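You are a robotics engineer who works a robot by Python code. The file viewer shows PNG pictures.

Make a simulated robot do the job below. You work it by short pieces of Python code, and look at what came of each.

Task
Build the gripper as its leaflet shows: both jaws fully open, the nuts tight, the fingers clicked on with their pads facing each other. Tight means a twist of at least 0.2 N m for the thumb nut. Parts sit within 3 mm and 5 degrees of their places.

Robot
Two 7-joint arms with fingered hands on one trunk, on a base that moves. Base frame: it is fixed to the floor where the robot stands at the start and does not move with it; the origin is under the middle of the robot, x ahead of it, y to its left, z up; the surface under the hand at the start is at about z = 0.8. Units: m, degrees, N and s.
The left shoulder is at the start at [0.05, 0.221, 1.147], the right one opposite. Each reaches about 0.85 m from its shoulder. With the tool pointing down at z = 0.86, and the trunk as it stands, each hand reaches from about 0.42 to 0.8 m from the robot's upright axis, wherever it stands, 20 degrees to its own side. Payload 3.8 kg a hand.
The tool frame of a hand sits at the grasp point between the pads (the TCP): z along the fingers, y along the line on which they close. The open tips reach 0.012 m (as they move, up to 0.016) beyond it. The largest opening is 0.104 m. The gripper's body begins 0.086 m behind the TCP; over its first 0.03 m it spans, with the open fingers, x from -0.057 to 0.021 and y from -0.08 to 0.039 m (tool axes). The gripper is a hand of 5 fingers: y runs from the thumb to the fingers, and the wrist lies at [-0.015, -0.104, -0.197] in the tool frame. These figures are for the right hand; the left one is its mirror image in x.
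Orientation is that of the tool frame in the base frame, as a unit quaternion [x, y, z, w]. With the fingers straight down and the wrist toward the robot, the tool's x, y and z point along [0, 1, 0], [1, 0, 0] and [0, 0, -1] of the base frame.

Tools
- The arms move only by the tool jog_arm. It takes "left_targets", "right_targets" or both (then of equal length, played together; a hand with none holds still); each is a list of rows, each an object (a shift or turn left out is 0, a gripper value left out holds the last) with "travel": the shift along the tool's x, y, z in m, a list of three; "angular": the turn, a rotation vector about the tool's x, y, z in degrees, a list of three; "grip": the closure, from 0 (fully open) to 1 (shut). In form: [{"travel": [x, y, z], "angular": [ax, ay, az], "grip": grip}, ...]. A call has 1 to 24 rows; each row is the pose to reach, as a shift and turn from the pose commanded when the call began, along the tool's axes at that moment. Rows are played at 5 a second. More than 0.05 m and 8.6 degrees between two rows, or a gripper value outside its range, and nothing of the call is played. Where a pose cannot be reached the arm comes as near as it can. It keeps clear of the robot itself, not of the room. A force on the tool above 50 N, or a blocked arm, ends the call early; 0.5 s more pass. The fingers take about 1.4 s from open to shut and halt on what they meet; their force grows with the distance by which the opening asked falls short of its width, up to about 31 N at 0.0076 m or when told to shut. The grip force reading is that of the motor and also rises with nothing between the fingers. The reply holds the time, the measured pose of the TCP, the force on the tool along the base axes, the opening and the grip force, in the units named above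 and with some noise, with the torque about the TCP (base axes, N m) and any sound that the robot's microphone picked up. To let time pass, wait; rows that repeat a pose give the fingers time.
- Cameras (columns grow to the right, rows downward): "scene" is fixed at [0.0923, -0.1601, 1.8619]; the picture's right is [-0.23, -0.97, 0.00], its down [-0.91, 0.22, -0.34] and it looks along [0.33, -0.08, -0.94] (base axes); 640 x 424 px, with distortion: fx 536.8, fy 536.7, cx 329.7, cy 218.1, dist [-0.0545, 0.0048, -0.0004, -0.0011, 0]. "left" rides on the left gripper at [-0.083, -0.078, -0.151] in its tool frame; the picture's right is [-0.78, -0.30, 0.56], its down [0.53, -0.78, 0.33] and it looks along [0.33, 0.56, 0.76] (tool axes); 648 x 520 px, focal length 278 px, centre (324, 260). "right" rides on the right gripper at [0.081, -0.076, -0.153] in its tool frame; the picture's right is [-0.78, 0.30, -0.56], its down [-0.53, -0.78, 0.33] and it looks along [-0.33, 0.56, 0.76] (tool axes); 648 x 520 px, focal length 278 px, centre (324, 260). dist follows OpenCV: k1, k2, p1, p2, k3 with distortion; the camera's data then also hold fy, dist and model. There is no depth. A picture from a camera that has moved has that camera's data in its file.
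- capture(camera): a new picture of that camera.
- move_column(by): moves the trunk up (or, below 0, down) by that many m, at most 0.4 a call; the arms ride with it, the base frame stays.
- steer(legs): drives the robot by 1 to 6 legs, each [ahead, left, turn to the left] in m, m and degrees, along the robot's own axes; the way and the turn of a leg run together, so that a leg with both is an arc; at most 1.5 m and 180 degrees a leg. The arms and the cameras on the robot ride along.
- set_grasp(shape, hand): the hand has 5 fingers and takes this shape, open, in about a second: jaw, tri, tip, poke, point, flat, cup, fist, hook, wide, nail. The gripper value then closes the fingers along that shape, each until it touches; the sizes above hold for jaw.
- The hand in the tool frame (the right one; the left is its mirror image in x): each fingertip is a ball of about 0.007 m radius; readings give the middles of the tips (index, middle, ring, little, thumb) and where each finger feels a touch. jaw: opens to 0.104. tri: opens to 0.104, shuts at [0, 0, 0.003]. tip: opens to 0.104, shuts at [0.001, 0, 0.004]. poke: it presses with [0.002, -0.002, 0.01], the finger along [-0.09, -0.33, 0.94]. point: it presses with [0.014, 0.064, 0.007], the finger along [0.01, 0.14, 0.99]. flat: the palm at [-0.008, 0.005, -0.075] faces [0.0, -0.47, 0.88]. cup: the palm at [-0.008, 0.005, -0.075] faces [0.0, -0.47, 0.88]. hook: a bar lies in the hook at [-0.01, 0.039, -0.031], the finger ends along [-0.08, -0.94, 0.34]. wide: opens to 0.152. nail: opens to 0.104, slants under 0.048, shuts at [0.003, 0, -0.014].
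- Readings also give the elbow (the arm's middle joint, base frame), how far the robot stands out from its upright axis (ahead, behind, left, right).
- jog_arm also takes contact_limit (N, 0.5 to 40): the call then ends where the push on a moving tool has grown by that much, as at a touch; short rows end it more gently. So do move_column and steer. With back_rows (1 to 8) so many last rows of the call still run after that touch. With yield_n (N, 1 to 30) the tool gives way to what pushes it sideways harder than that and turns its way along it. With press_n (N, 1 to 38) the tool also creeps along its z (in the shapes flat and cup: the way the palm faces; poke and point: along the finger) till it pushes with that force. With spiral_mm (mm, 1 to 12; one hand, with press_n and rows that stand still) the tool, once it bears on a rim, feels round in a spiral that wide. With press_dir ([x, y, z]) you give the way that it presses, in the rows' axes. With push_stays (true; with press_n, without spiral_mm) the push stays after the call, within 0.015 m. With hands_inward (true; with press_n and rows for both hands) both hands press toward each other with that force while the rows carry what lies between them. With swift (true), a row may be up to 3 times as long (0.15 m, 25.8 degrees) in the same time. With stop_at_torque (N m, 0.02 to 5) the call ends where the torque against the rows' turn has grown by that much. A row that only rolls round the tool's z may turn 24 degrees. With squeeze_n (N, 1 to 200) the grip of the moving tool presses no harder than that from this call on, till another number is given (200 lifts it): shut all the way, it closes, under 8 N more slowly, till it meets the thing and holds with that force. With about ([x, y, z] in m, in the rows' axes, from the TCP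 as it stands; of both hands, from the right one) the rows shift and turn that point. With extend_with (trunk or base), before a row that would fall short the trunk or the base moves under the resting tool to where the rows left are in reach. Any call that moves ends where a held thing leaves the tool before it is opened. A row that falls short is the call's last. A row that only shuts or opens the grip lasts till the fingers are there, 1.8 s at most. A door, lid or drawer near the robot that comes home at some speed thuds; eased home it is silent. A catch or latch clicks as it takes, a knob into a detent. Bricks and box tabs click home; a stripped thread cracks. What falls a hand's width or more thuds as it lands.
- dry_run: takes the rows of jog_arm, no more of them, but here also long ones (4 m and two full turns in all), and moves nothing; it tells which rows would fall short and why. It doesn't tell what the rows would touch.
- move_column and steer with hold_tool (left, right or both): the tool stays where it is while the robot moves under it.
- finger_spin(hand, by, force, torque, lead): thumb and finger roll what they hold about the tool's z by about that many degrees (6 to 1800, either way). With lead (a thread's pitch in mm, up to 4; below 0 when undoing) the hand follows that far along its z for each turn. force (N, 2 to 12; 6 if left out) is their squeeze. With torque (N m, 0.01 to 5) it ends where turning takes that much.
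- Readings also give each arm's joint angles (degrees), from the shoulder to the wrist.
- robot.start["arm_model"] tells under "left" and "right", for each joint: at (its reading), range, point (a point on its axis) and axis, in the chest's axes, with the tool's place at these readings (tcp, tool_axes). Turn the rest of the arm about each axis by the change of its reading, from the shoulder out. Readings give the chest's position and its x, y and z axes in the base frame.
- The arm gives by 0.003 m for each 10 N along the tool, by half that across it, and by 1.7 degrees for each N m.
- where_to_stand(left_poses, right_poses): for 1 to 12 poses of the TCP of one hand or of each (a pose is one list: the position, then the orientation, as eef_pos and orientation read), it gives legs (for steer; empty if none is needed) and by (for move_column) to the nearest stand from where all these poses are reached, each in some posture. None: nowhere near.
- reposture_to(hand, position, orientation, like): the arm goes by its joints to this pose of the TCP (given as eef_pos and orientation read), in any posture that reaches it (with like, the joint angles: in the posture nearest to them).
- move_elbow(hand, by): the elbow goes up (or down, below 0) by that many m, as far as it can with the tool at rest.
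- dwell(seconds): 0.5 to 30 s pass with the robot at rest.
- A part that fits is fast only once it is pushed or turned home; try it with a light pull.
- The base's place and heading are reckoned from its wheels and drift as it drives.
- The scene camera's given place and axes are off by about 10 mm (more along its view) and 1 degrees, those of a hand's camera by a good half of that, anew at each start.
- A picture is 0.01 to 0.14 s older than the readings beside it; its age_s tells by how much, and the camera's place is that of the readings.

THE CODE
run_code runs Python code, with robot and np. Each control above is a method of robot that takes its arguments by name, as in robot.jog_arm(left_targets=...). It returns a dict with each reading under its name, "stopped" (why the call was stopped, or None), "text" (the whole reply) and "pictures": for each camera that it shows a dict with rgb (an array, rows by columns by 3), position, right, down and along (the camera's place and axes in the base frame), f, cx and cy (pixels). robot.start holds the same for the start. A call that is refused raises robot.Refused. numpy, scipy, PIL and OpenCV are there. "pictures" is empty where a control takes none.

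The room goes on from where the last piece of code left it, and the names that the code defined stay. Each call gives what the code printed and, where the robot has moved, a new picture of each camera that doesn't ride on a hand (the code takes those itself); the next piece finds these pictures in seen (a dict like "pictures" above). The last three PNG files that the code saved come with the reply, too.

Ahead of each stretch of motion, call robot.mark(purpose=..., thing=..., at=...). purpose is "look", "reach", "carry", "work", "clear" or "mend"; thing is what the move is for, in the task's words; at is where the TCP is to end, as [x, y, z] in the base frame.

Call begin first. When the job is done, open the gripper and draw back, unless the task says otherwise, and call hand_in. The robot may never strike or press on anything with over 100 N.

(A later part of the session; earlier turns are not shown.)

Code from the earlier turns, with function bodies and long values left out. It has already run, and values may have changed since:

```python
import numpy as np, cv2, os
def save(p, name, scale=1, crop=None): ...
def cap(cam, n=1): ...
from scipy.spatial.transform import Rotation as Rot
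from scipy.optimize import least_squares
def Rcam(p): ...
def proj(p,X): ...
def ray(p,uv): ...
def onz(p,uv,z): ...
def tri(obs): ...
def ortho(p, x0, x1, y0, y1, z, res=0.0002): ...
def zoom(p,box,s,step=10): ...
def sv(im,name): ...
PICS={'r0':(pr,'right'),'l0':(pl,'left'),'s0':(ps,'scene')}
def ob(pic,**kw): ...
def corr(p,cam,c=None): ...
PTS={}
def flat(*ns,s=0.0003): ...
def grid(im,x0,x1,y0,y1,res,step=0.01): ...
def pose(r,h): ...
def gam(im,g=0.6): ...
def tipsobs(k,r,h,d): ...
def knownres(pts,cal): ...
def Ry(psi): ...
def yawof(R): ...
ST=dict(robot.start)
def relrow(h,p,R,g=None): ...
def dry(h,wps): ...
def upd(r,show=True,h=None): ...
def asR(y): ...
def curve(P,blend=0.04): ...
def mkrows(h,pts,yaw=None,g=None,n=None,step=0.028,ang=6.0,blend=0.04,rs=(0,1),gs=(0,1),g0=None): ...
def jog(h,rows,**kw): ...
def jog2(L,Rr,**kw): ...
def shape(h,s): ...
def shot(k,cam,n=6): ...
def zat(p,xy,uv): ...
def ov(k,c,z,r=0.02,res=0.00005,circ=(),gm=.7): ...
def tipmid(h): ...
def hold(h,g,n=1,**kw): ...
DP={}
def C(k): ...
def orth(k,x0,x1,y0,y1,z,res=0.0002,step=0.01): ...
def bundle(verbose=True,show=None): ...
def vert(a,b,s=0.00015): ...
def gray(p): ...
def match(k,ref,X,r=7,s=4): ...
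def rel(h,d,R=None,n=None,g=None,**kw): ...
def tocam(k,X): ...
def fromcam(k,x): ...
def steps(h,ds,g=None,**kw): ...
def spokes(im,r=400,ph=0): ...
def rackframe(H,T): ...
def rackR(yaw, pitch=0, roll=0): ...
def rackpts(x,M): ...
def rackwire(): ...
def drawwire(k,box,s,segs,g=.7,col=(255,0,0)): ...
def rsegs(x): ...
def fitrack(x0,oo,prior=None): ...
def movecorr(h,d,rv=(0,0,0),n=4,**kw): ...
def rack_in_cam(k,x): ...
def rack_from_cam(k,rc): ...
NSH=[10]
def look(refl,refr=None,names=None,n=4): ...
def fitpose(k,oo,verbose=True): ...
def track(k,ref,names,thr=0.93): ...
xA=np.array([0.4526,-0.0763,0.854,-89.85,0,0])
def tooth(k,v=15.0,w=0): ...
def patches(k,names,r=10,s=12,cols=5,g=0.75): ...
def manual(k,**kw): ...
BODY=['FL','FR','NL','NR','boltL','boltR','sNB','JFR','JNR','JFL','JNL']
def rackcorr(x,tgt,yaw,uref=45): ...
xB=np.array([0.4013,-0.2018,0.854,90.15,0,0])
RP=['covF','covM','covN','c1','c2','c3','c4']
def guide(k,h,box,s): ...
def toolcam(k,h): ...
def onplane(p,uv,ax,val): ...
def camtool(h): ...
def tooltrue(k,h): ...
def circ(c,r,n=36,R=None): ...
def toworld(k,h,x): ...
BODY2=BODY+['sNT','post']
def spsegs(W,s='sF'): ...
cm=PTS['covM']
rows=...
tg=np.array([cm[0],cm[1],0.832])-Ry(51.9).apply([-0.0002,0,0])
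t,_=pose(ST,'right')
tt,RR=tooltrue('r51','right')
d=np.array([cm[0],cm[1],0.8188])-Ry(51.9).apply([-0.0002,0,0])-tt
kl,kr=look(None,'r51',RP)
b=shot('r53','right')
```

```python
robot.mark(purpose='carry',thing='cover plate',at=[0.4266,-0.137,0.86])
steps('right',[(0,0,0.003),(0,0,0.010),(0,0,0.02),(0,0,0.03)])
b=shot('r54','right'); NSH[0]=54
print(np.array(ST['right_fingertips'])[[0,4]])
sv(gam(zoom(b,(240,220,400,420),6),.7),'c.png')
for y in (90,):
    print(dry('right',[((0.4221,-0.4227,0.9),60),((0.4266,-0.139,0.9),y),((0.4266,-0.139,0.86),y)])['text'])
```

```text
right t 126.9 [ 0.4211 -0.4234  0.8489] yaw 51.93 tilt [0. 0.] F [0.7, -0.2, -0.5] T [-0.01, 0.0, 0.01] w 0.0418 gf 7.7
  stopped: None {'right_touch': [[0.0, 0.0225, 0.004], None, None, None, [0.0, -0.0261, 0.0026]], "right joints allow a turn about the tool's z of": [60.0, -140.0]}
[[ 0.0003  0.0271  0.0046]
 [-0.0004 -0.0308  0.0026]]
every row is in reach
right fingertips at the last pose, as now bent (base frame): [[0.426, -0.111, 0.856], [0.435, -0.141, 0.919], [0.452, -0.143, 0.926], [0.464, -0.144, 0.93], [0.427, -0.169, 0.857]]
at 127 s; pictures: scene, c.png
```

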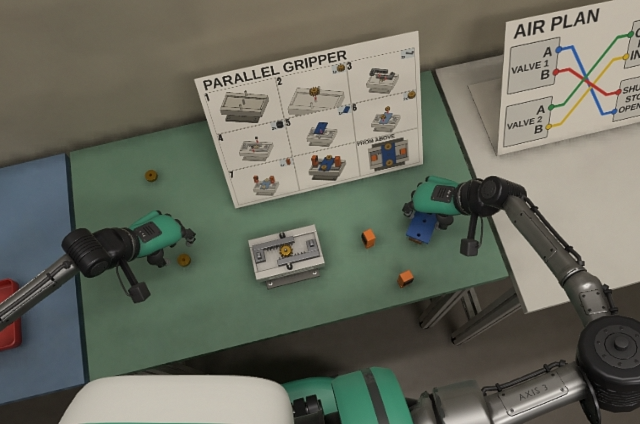

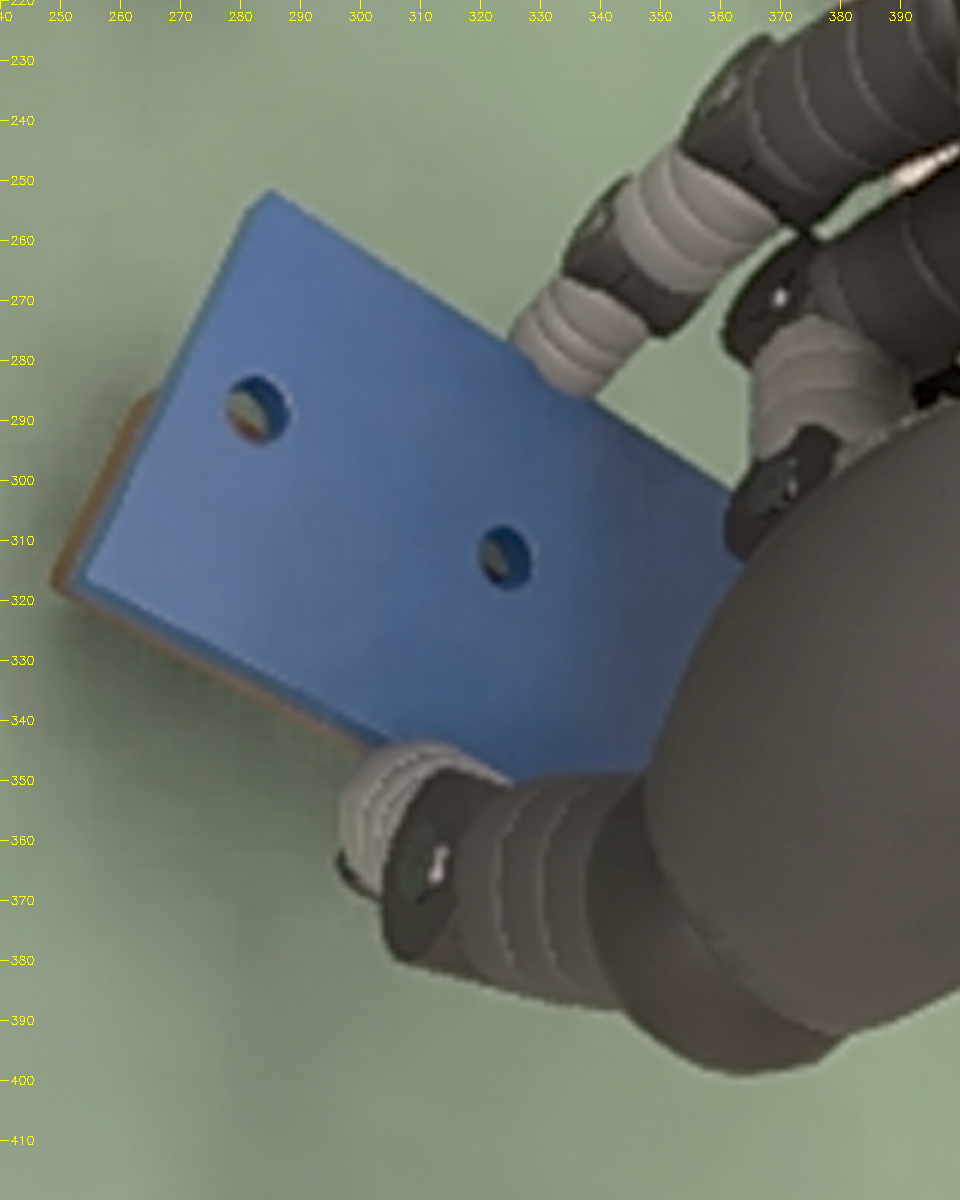

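```python
CM={'covN':(-.03295,0,0),'covM':(0,0,0),'covF':(.03295,0,0),'c1':(-.0418,-.0238,0),'c2':(-.0418,.0238,0),'c3':(.0418,.0238,0),'c4':(.0418,-.0238,0)}
def covR(x): return Rot.from_euler('ZYX',x[3:],degrees=True)
def covpts(x,M): return x[:3]+covR(x).apply(np.atleast_2d(M))
def fitcov(x0,oo,prior):
    def res(x): return np.r_[np.concatenate([proj(C(k),covpts(x,CM[n]))[0]-np.array(uv) for k,n,uv in oo])/0.3,(x-x0)/np.array(prior)]
    s=least_squares(res,x0,x_scale=[.001]*3+[1]*3); print('cover',s.x,(s.fun[:-6]*.3).round(1)); return s.x
def covsegs(x):
    S=[]
    cs=[covpts(x,CM[n])[0] for n in('c1','c2','c3','c4')]
    for i in range(4): S.append((cs[i],cs[(i+1)%4]))
    for n in('covN','covM','covF'): S+=circ(covpts(x,CM[n])[0],.00365,R=covR(x))
    return S
DP['r53']=DP['r52']+0; PICS['r53']=(dict(PICS['r52'][0],rgb=PICS['r53'][0]['rgb']),'right')
xc=fitcov(np.r_[cm,-38.1,0,0],[('r53','covN',(283.1,288.2)),('r53','covM',(324.5,312.8)),('r53','c2',(285.6,251.5)),('r53','c1',(254.2,315.7))],[.005,.005,.0003,5,.5,.5])
def obj_in_cam(k,x): return tocam(k,x[:3]),Rot.from_matrix(Rcam(C(k))).inv()*covR(x)
def obj_from_cam(k,oc): return np.r_[fromcam(k,oc[0]),(Rot.from_matrix(Rcam(C(k)))*oc[1]).as_euler('ZYX',degrees=True)]
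oc=obj_in_cam('r53',xc)
tt,RR=tooltrue('r53','right'); dyaw=0.25-xc[3]; Rz=Rot.from_euler('z',dyaw,degrees=True)
tg=np.array([0.4266,-0.1388,0.884])+Rz.apply(tt-xc[:3]); print(tg,dyaw)
t,R=pose(ST,'right')
rows=mkrows('right',[t+[0,0,0.055],tg+[0,0,0.02],tg],Rz*R,blend=0.03,step=0.022,rs=(0.1,0.85))
print(len(rows),robot.dry_run(right_targets=rows)['text'])
jog('right',rows); print(ST['right_joint angles'])
b=shot('r55','right'); a=shot('l55','left'); track('l55','l26',BODY); track('r55','r37',BODY); NSH[0]=55
x=obj_from_cam('r55',oc); print(x)
def studsegs(): return circ(PTS['sNT'],.003)+circ(PTS['sFT'],.003)
sv(drawwire('r55',(190,200,400,440),5,covsegs(x)+studsegs()),'a.png')
sv(drawwire('l55',(340,0,510,150),7,covsegs(x)+studsegs()),'b.png')
sv(patches('r55',['FL','FR','NL','NR','sNB','boltL','boltR','JNL','JNR'],cols=5),'c.png')
```

```text
cover [  0.4218  -0.4241   0.8185 -38.2307  -0.2415   0.0096] [ 0.   0.  -0.1  0.1 -0.1 -0.2  0.1  0. ]
[ 0.426  -0.1371  0.8849] 38.480670343165386
17 every row is in reach
right fingertips at the last pose, as now bent (base frame): [[0.426, -0.109, 0.881], [0.434, -0.139, 0.944], [0.451, -0.141, 0.951], [0.463, -0.142, 0.955], [0.426, -0.167, 0.882]]
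right t 130.8 [ 0.4258 -0.136   0.8854] yaw 90.34 tilt [-0.34  0.23] F [-0.2, -0.3, 0.3] T [0.01, -0.01, 0.0] w 0.0418 gf 8.4
  stopped: None {'right_touch': [[-0.0003, 0.0222, 0.0046], None, None, None, [-0.0005, -0.0268, 0.0027]], "right joints allow a turn about the tool's z of": [30.0, -70.0]}
[-45.9, 130.5, 35.5, 111.9, 145.9, -38.0, -71.8]
l55 dp [ 0.4 -1.1  0.8] [-0.   -0.02  0.04] n 6 maxres 0.32
r55 dp [-0.2 -0.5 -0.5] [ 0.03 -0.01  0.01] n 4 maxres 0.07
[ 0.4259 -0.1378  0.8845  0.3389  0.0173  0.3373]
at 131 s; pictures: scene, a.png, b.png, c.png
```

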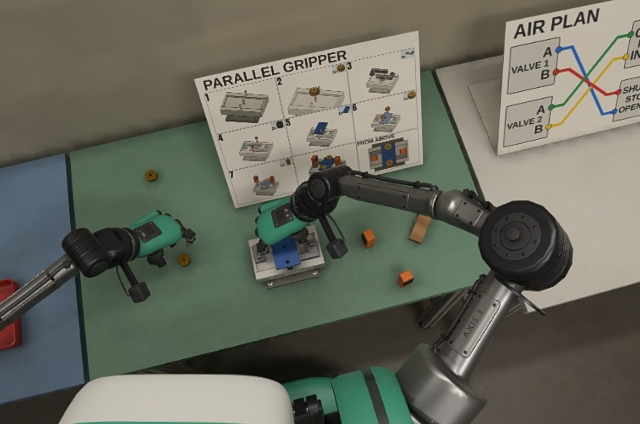

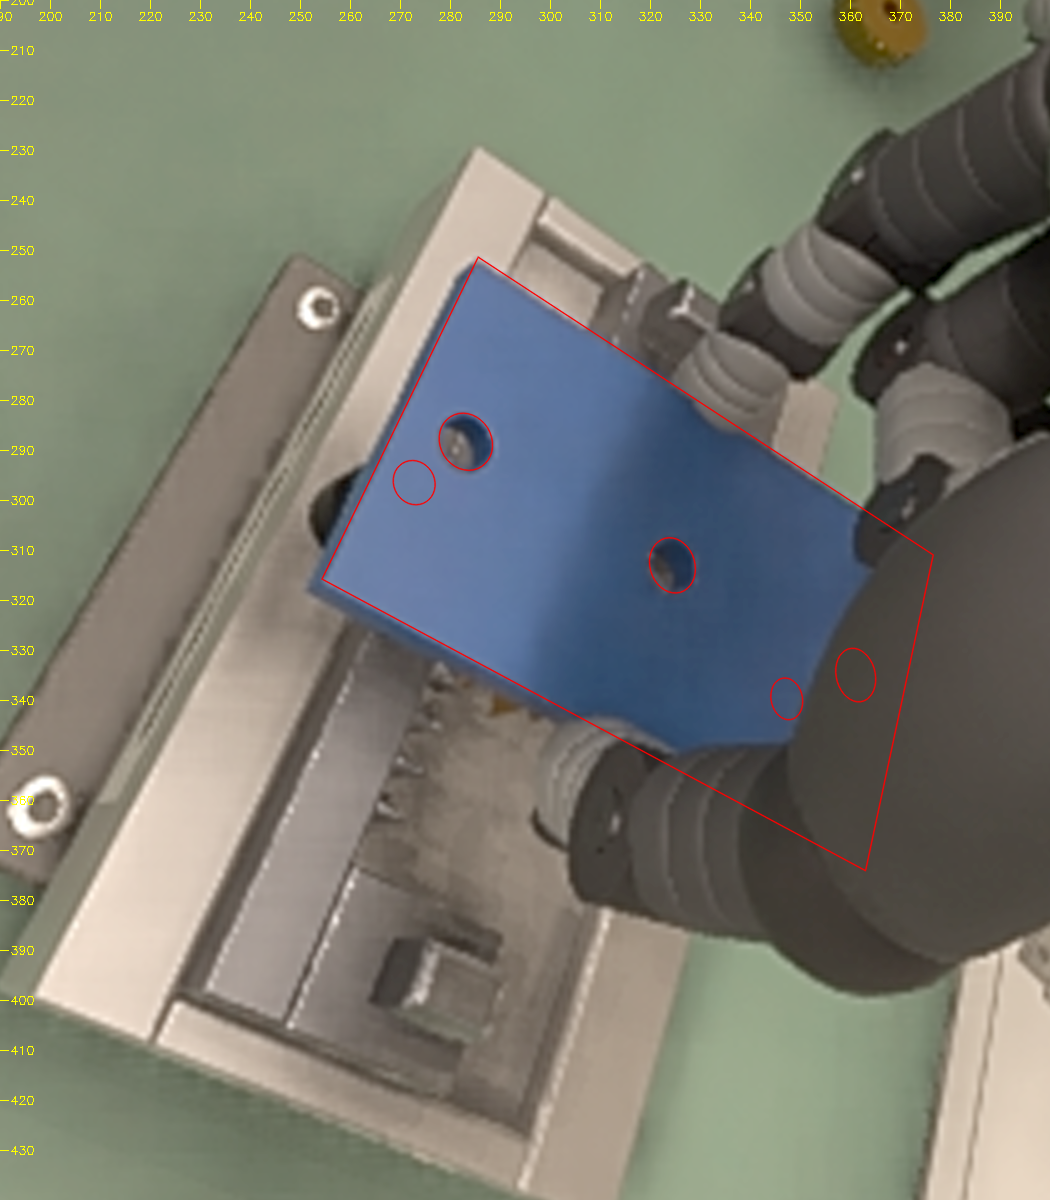

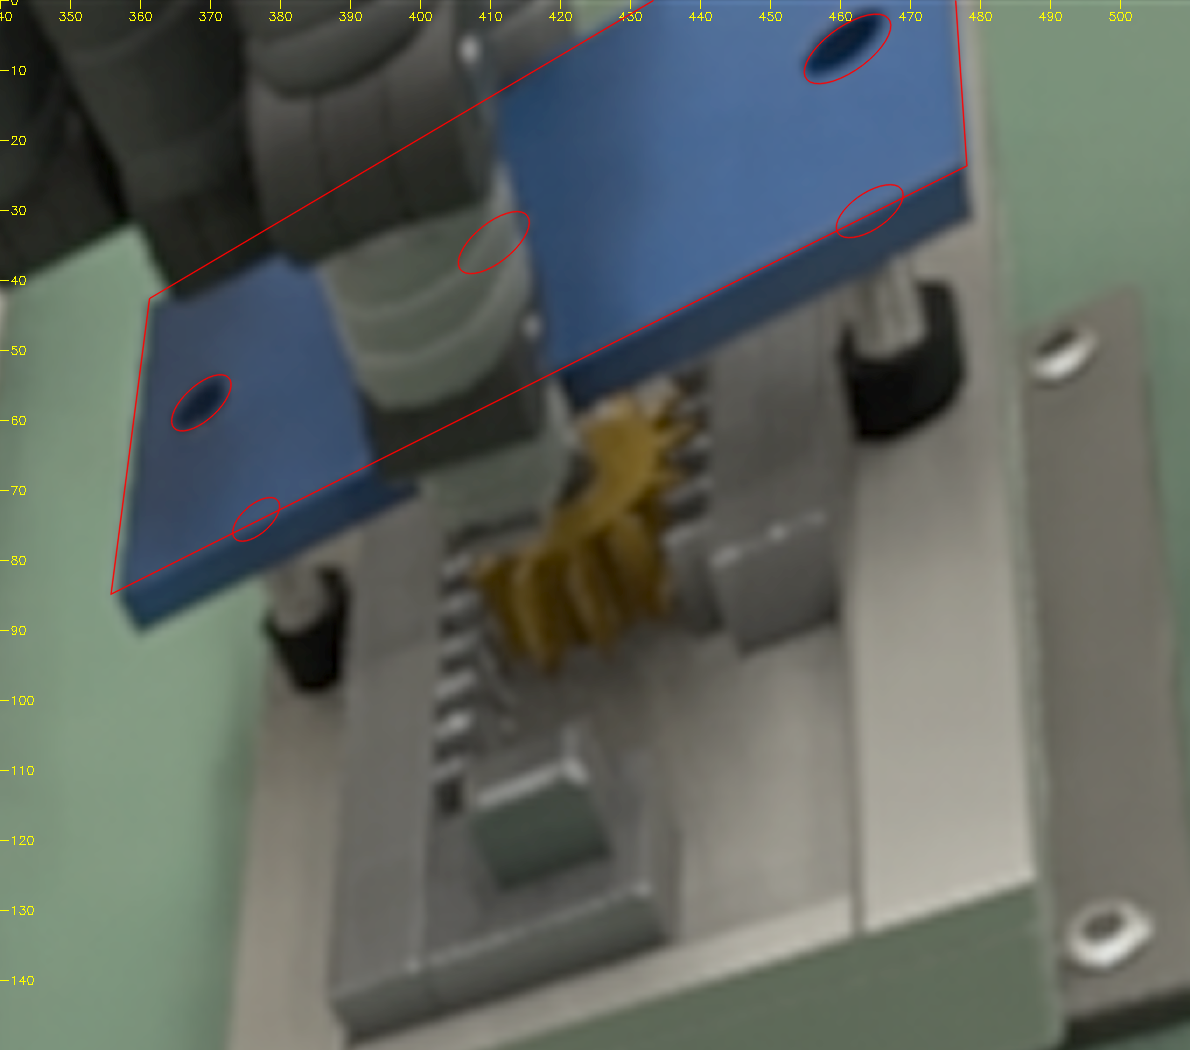

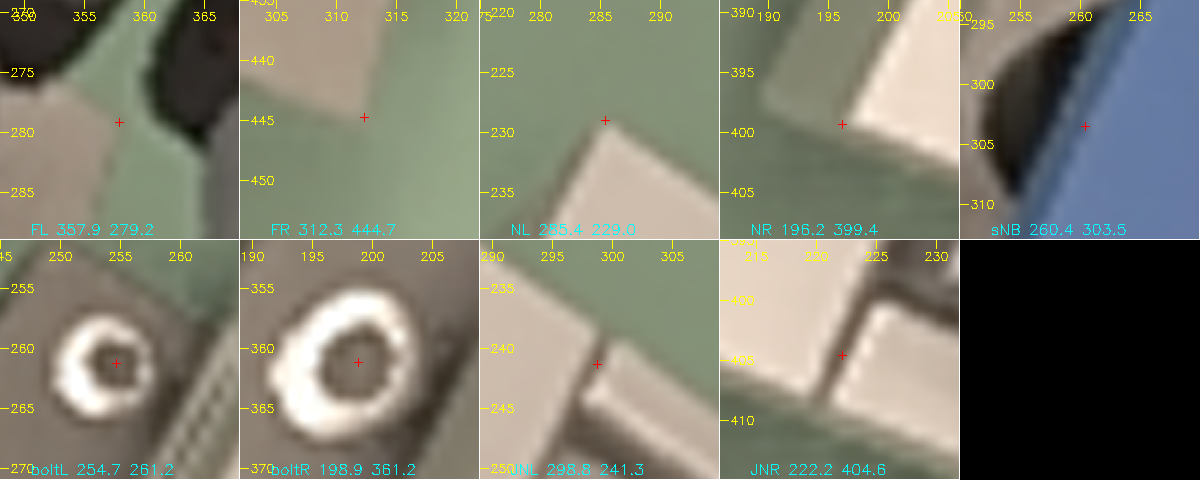

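```python
manual('r55',FL=(357.5,279.2),FR=(312.2,445.3),NL=(285.4,229),NR=(196.4,399.4),boltL=(254.6,261.3),boltR=(198.8,361.2))
x=fitcov(obj_from_cam('r55',oc),[('l55','covN',(461,6.5)),('l55','covF',(368.4,57.5)),('l55','c2',(477.8,23.3)),('l55','c3',(356.2,85.0)),('r55','covN',(283.1,288.5)),('r55','covM',(324.5,313.2)),('r55','c2',(285.6,251.8)),('r55','c1',(254.3,316.2))],[.002,.002,.002,1,1,1])
oc=obj_in_cam('r55',x)
SC=(PTS['sNT']+PTS['sFT'])/2; SY=np.degrees(np.arctan2(*(PTS['sFT']-PTS['sNT'])[[1,0]])); print(SC,SY)
movecorr('right',[SC[0]-x[0],SC[1]-x[1],0.8757-x[2]],(0,0,SY-x[3]),n=3)
kl,kr=look('l26','r55',BODY); x=obj_from_cam(kr,oc); print(x,x[:3]-SC)
sv(drawwire(kr,(240,240,370,370),8,covsegs(x)+studsegs()),'a.png')
sv(drawwire(kl,(340,0,510,150),7,covsegs(x)+studsegs()),'b.png')
```

```text
r55 dp [-0.3 -0.6 -0.5] [ 0.04  0.01 -0.  ] n 6 maxres 0.46
cover [ 0.4259 -0.138   0.8846  0.4016  0.2368  0.0615] [-0.2  0.   0.3  0.   0.2 -0.  -0.3 -0.   0.1  0.1 -0.1  0.1 -0.1 -0.1  0.1 -0.1]
[ 0.4266 -0.1389  0.8685] 0.2801148476963489
right t 131.6 [ 0.427  -0.1378  0.8751] yaw 90.46 tilt [-0.35  0.34] F [0.5, -0.5, 0.1] T [0.0, -0.02, 0.0] w 0.0418 gf 8.1
  stopped: None {'right_touch': [[0.001, 0.0218, 0.004], None, None, None, [0.0001, -0.0259, 0.0034]], "right joints allow a turn about the tool's z of": [30.0, -70.0]}
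l56 dp [ 0.4 -1.1  0.7] [-0.02 -0.01  0.03] n 6 maxres 0.15
r56 dp [-0.1 -0.6  0.2] [ 0.03 -0.01  0.04] n 7 maxres 0.20
[ 0.4271 -0.1392  0.8748  0.4216  0.1317  0.0858] [ 0.0004 -0.0003  0.0063]
at 132 s; pictures: scene, a.png, b.png
```

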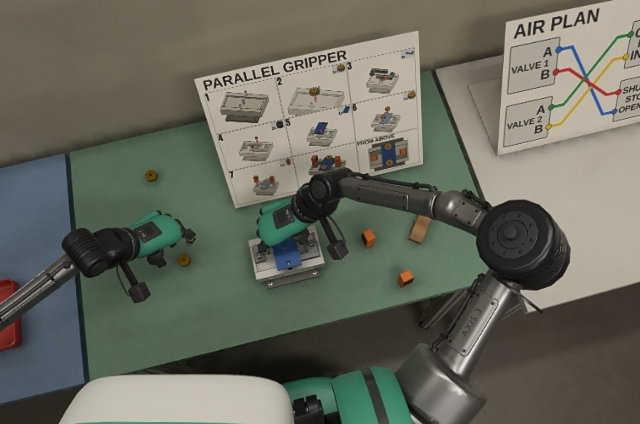

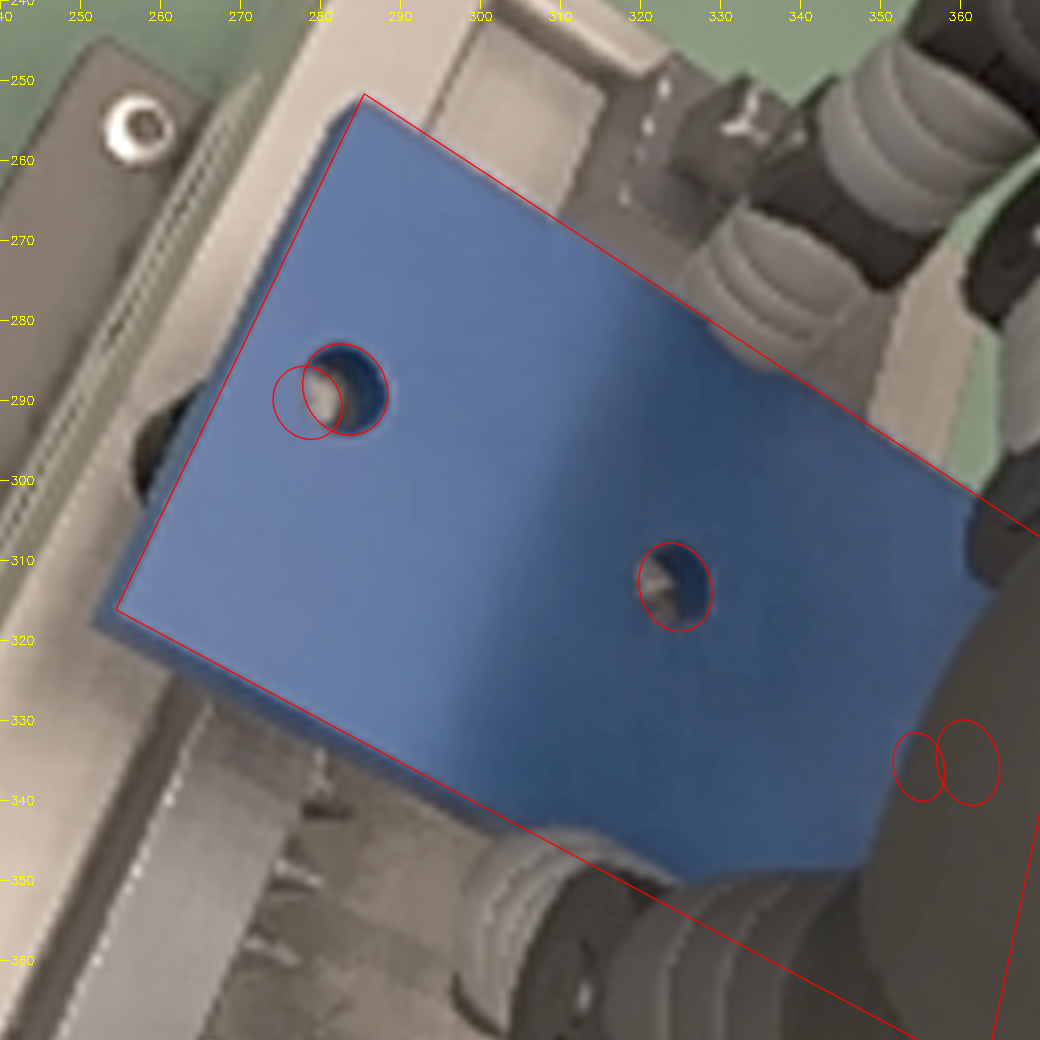

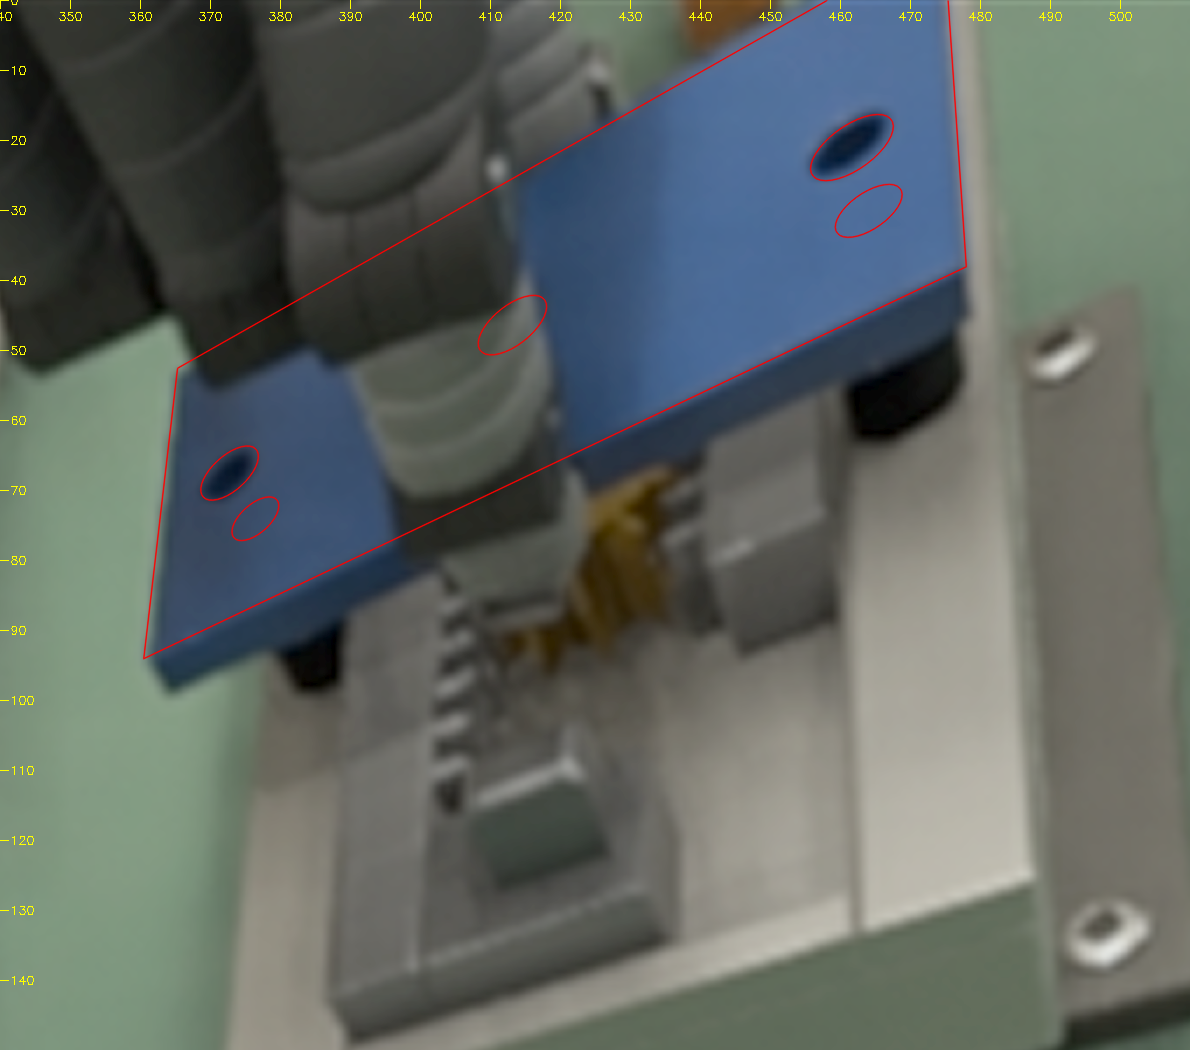

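```python
steps('right',[(-0.0003,0.0003,-z) for z in (0.0005,0.0015,0.003,0.005,0.007,0.009,0.011,0.0125,0.014,0.015,0.016,0.017)],contact_limit=2.5)
kl,kr=look('l26','r55',BODY); x=obj_from_cam(kr,oc); print(x,x[:3]-SC)
sv(drawwire(kr,(240,240,370,370),8,covsegs(x)+studsegs()),'a.png')
sv(drawwire(kl,(340,0,510,150),7,covsegs(x)+studsegs()),'b.png')
```

```text
right t 134.7 [ 0.426  -0.1363  0.8624] yaw 90.34 tilt [-0.34  0.23] F [0.3, 0.2, 0.0] T [-0.03, -0.03, 0.01] w 0.0415 gf 8.1
  stopped: stopped in row 12 (right hand): the force on the tool changed by as much as was asked; the commanded pose now lies on the row's line, as far along as the tool got {'right_touch': [[0.0002, 0.022, 0.0045], None, None, None, [0.0008, -0.026, 0.0026]], "right joints allow a turn about the tool's z of": [40.0, -60.0], 'stopped in row 12 (right hand)': "the force on the tool changed by as much as was asked; the commanded pose now lies on the row's line, as far along as the tool got"}
l57 dp [ 0.4 -1.   0.7] [-0.03 -0.02  0.03] n 6 maxres 0.24
r57 dp [ 0.   0.6 -0.4] [-0.04  0.03  0.05] n 6 maxres 0.10
[ 0.4262 -0.1388  0.8611  0.4247  0.1924  0.0369] [-0.0004  0.0001 -0.0073]
at 135 s; pictures: scene, a.png, b.png
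```

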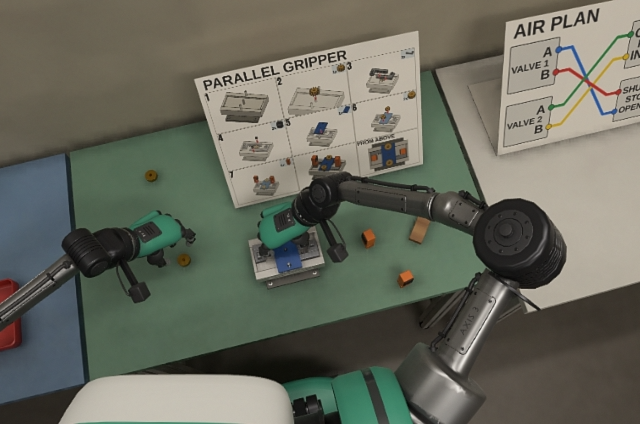

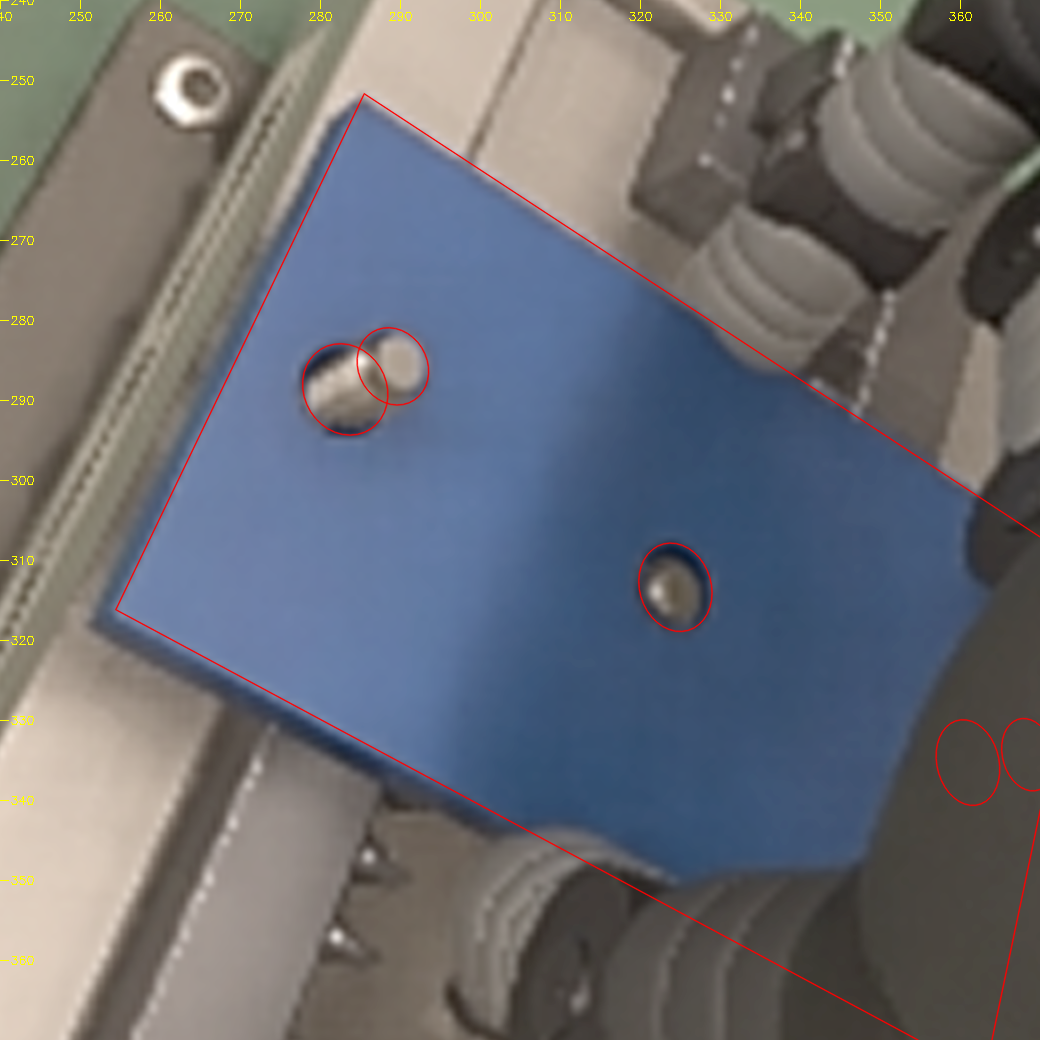

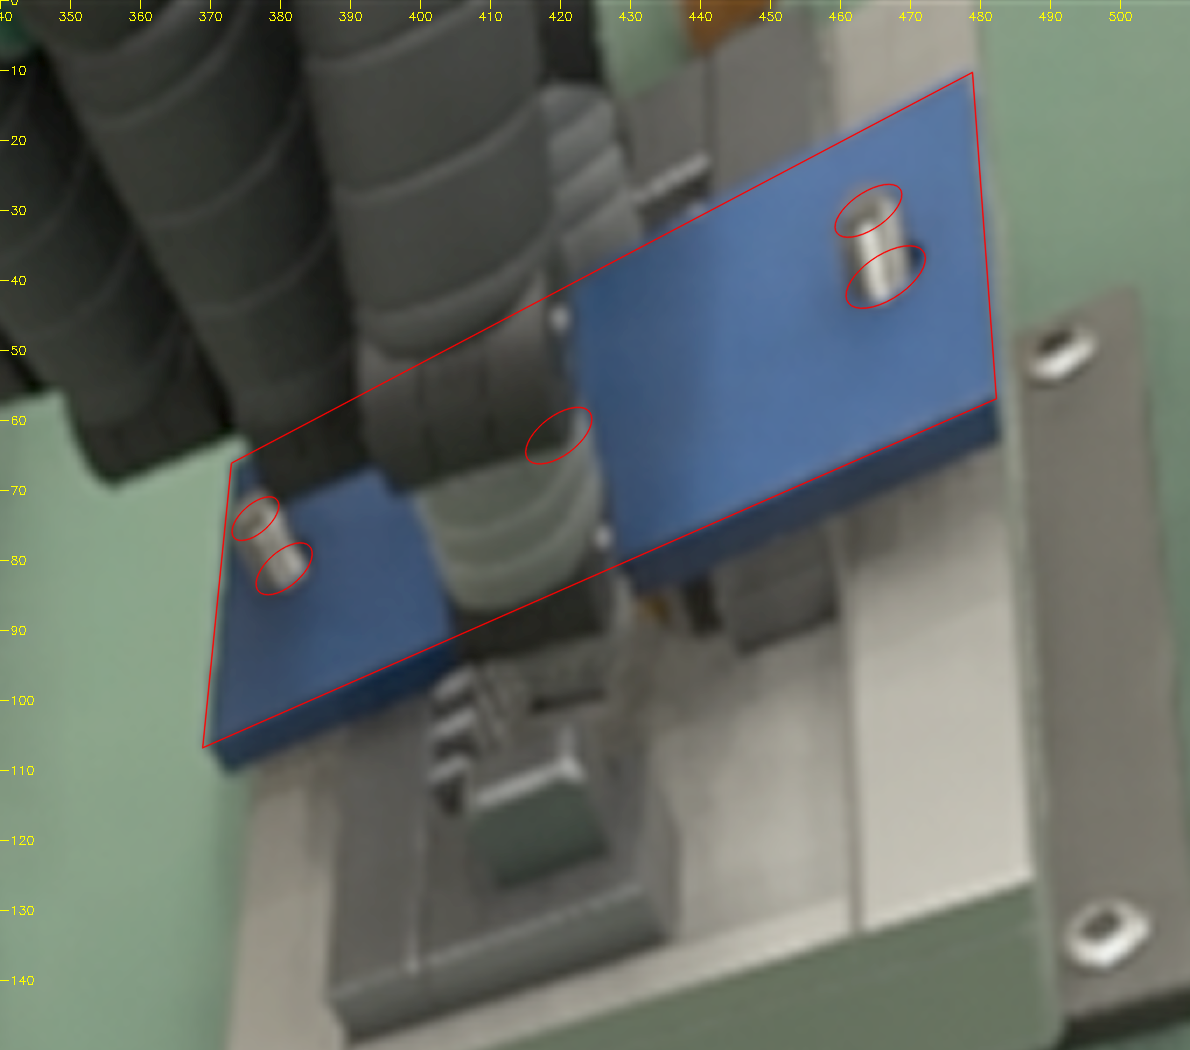

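```python
robot.mark(purpose='clear',thing='cover plate',at=[0.42,-0.335,0.92])
hold('right',0.50)
steps('right',[(0,0,0.004),(0,0,0.012),(0,0,0.024)])
nut=PTS['nutN']
a=shot('l58','left'); track('l58','l26',BODY+['nutN']); tt,RR=tooltrue('l58','left'); print(tt,yawof(RR))
ql=camtool('left')
print('left tips',onplane(ql,(326.8,289.2),2,0.0036),onplane(ql,(352.6,366),2,0.003),np.array(ST['left_fingertips'])[[0,4]])
robot.mark(purpose='reach',thing='first thumb nut',at=[nut[0],nut[1],0.8135])
t,_=pose(ST,'right'); tl,Rl=pose(ST,'left')
Rr=mkrows('right',[t+[0,0,0.04],(0.42,-0.335,0.925)],90,n=10,blend=0.035)
L=mkrows('left',[tl+(np.array([nut[0],nut[1],0.826])-tt)],None,n=10)
print(robot.dry_run(left_targets=L,right_targets=Rr)['text'])
jog2(L,Rr)
a=shot('l59','left'); b=shot('r59','right'); track('r59','r30',BODY); track('l59','l58',BODY+['nutN']); NSH[0]=59
print(tooltrue('l59','left')[0],ST['right_joint angles'])
sv(gam(zoom(C('l59'),(290,260,400,390),8),.7),'a.png')
xc=np.r_[SC[:2],0.8608,SY,0,0]
sv(drawwire('r59',(270,60,440,240),6,covsegs(xc)+studsegs()+rsegs(xA)[:18]+rsegs(xB)[:18]),'b.png')
save(b,'c.png',2)
```

```text
right t 136.3 [ 0.426  -0.1364  0.8621] yaw 90.34 tilt [-0.23  0.23] F [-0.5, 0.5, -0.2] T [0.02, -0.02, -0.01] w 0.0528 gf 0.1
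  stopped: None {'left_mean force': [0.04, 0.05, 0.0], 'right_mean force': [0.14, -0.03, 0.23], "right joints allow a turn about the tool's z of": [40.0, -60.0]}
right t 137.3 [ 0.4266 -0.137   0.885 ] yaw 90.34 tilt [-0.23  0.23] F [-0.1, 0.8, 0.1] T [0.08, 0.0, -0.02] w 0.0528 gf 0.0
  stopped: None {"right joints allow a turn about the tool's z of": [30.0, -70.0]}
l58 dp [ 0.3 -1.1  0.6] [-0.01 -0.03  0.06] n 7 maxres 0.22
[0.4725 0.0667 0.8669] -59.7426504719888
left tips [-0.0016  0.0261  0.0036] [-0.0008 -0.0274  0.003 ] [[ 0.0004  0.0271  0.0034]
 [-0.0002 -0.0285  0.0036]]
every row is in reach
left fingertips at the last pose, as now bent (base frame): [[0.487, 0.048, 0.821], [0.479, 0.079, 0.872], [0.491, 0.09, 0.881], [0.5, 0.096, 0.887], [0.459, 0.095, 0.822]]
right fingertips at the last pose, as now bent (base frame): [[0.42, -0.302, 0.922], [0.429, -0.338, 0.973], [0.446, -0.341, 0.982], [0.457, -0.342, 0.988], [0.421, -0.369, 0.923]]
left t 139.7 [0.4736 0.0715 0.8256] yaw -59.73 tilt [0.08 0.14] F [0.5, 0.5, 1.0] T [-0.04, -0.05, 0.01] w 0.0407 gf 0.0
right t 139.7 [ 0.4184 -0.3364  0.9253] yaw 90.34 tilt [-0.11 -0.11] F [0.4, -0.6, 0.7] T [0.0, 0.0, 0.0] w 0.0528 gf 0.0
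  stopped: None {"left joints allow a turn about the tool's z of": [170.0, -160.0], "right joints allow a turn about the tool's z of": [230.0, -120.0]}
r59 dp [-0.3 -0.   0.4] [-0.01 -0.03 -0.02] n 3 maxres 1.14
l59 dp [ 0.5 -1.4 -0.1] [ 0.05  0.02 -0.03] n 6 maxres 0.24
[0.473  0.0701 0.8263] [-30.9, 102.2, 29.6, 100.5, 135.1, -71.1, -84.0]
at 140 s; pictures: scene, a.png, b.png, c.png
```

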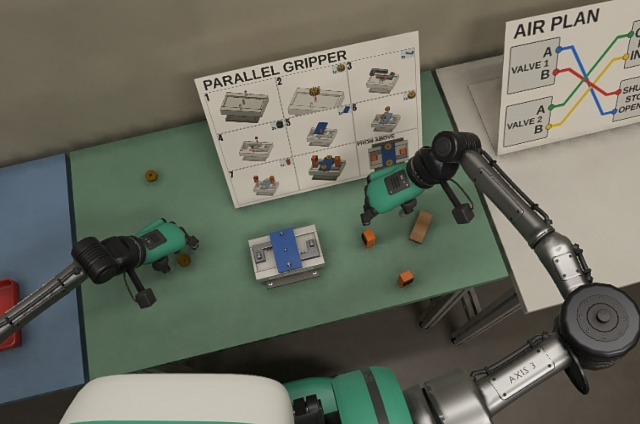

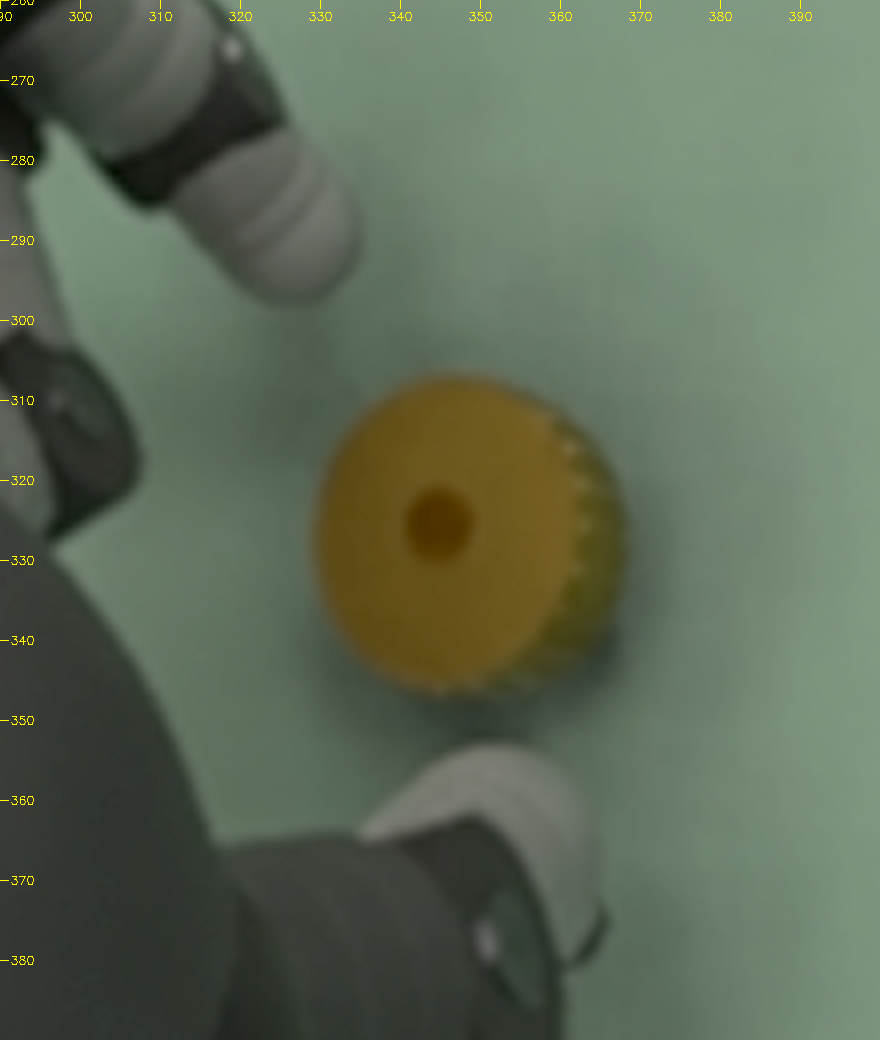

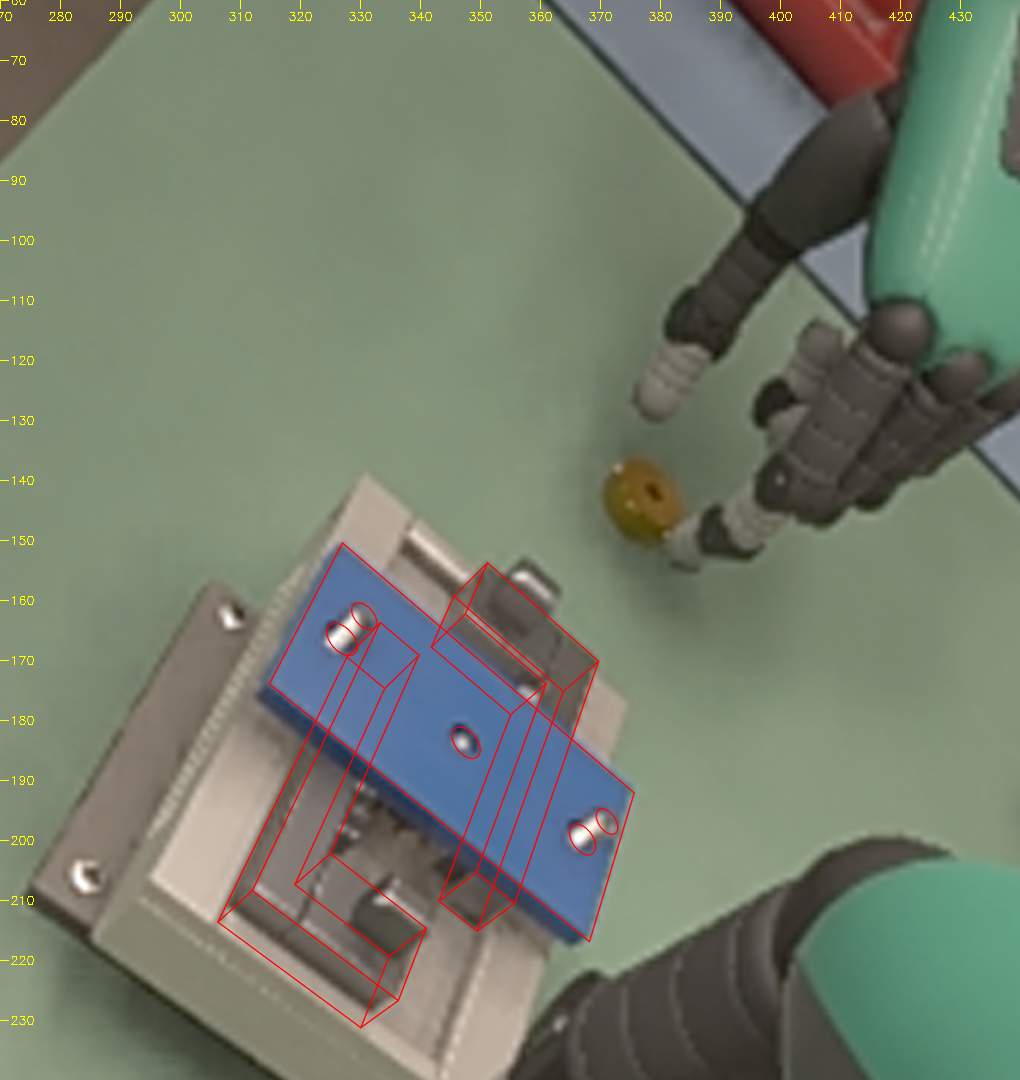

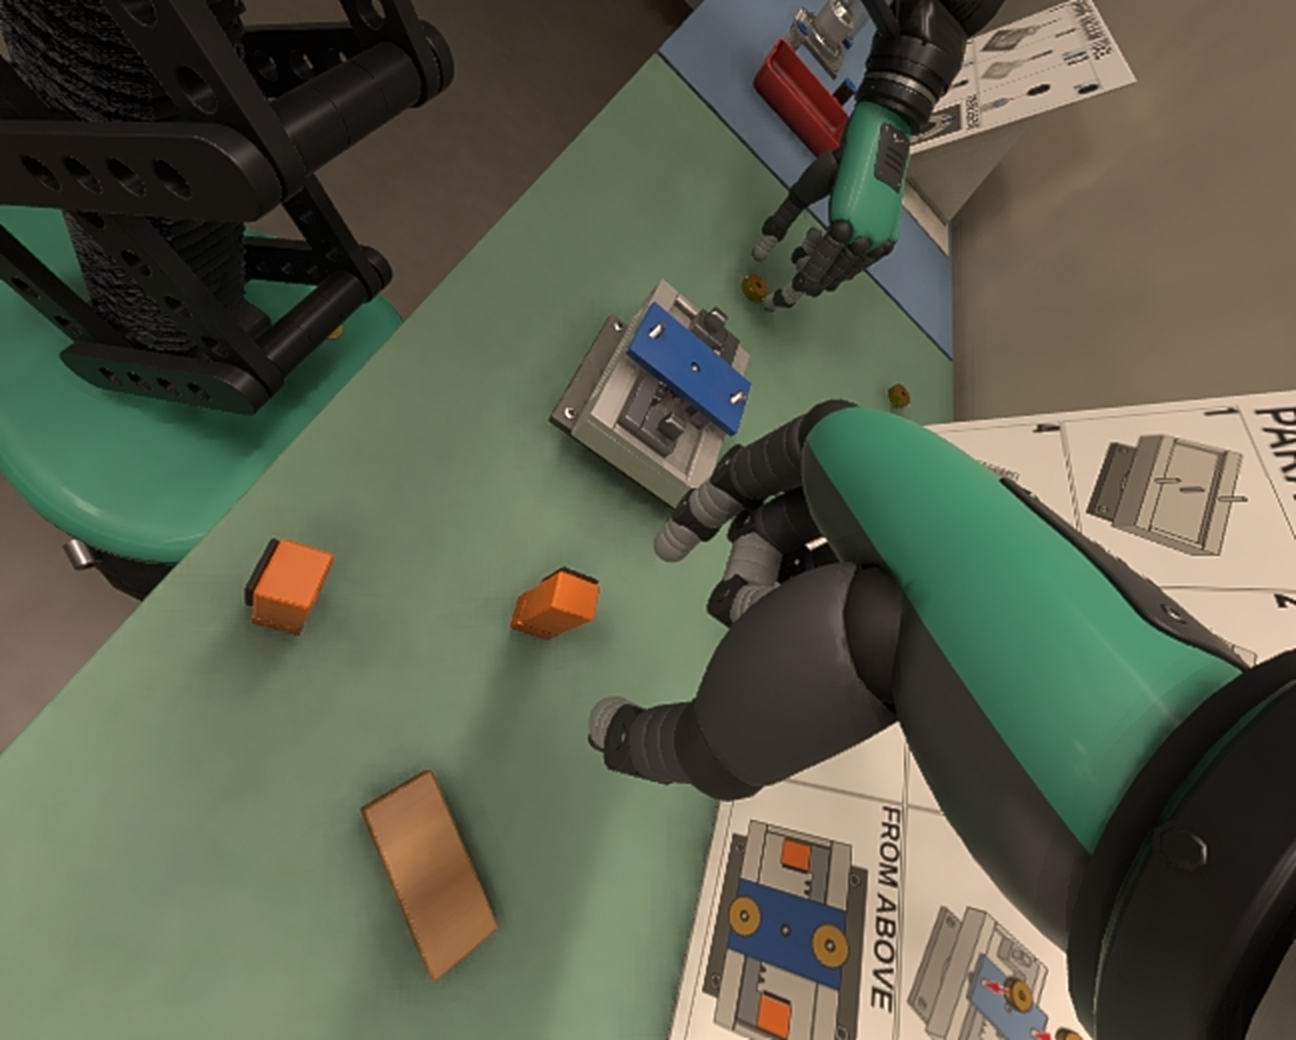

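```python
print(tri([(C('l59'),(345,325.6)),(C('r59'),(379,141.8))]),onz(C('l59'),(345,325.6),0.8135))
n0=onz(C('l59'),(345,325.6),0.8135)
sv(np.hstack([ov('l59',n0,0.8135,circ=(.003,.0125)),ov('l59',n0,0.8007,circ=(.0125,))]),'a.png')
sv(gam(zoom(C('r59'),(340,400,450,520),9),.9),'b.png')
sv(gam(zoom(C('r59'),(360,125,400,165),20),.6),'c.png')
```

```text
(array([0.4717, 0.0696, 0.8143]), [array([0.5, 0. ]), array([0.2, 0. ])]) [0.4726 0.0695 0.8135]
at 140 s; pictures: a.png, b.png, c.png
```

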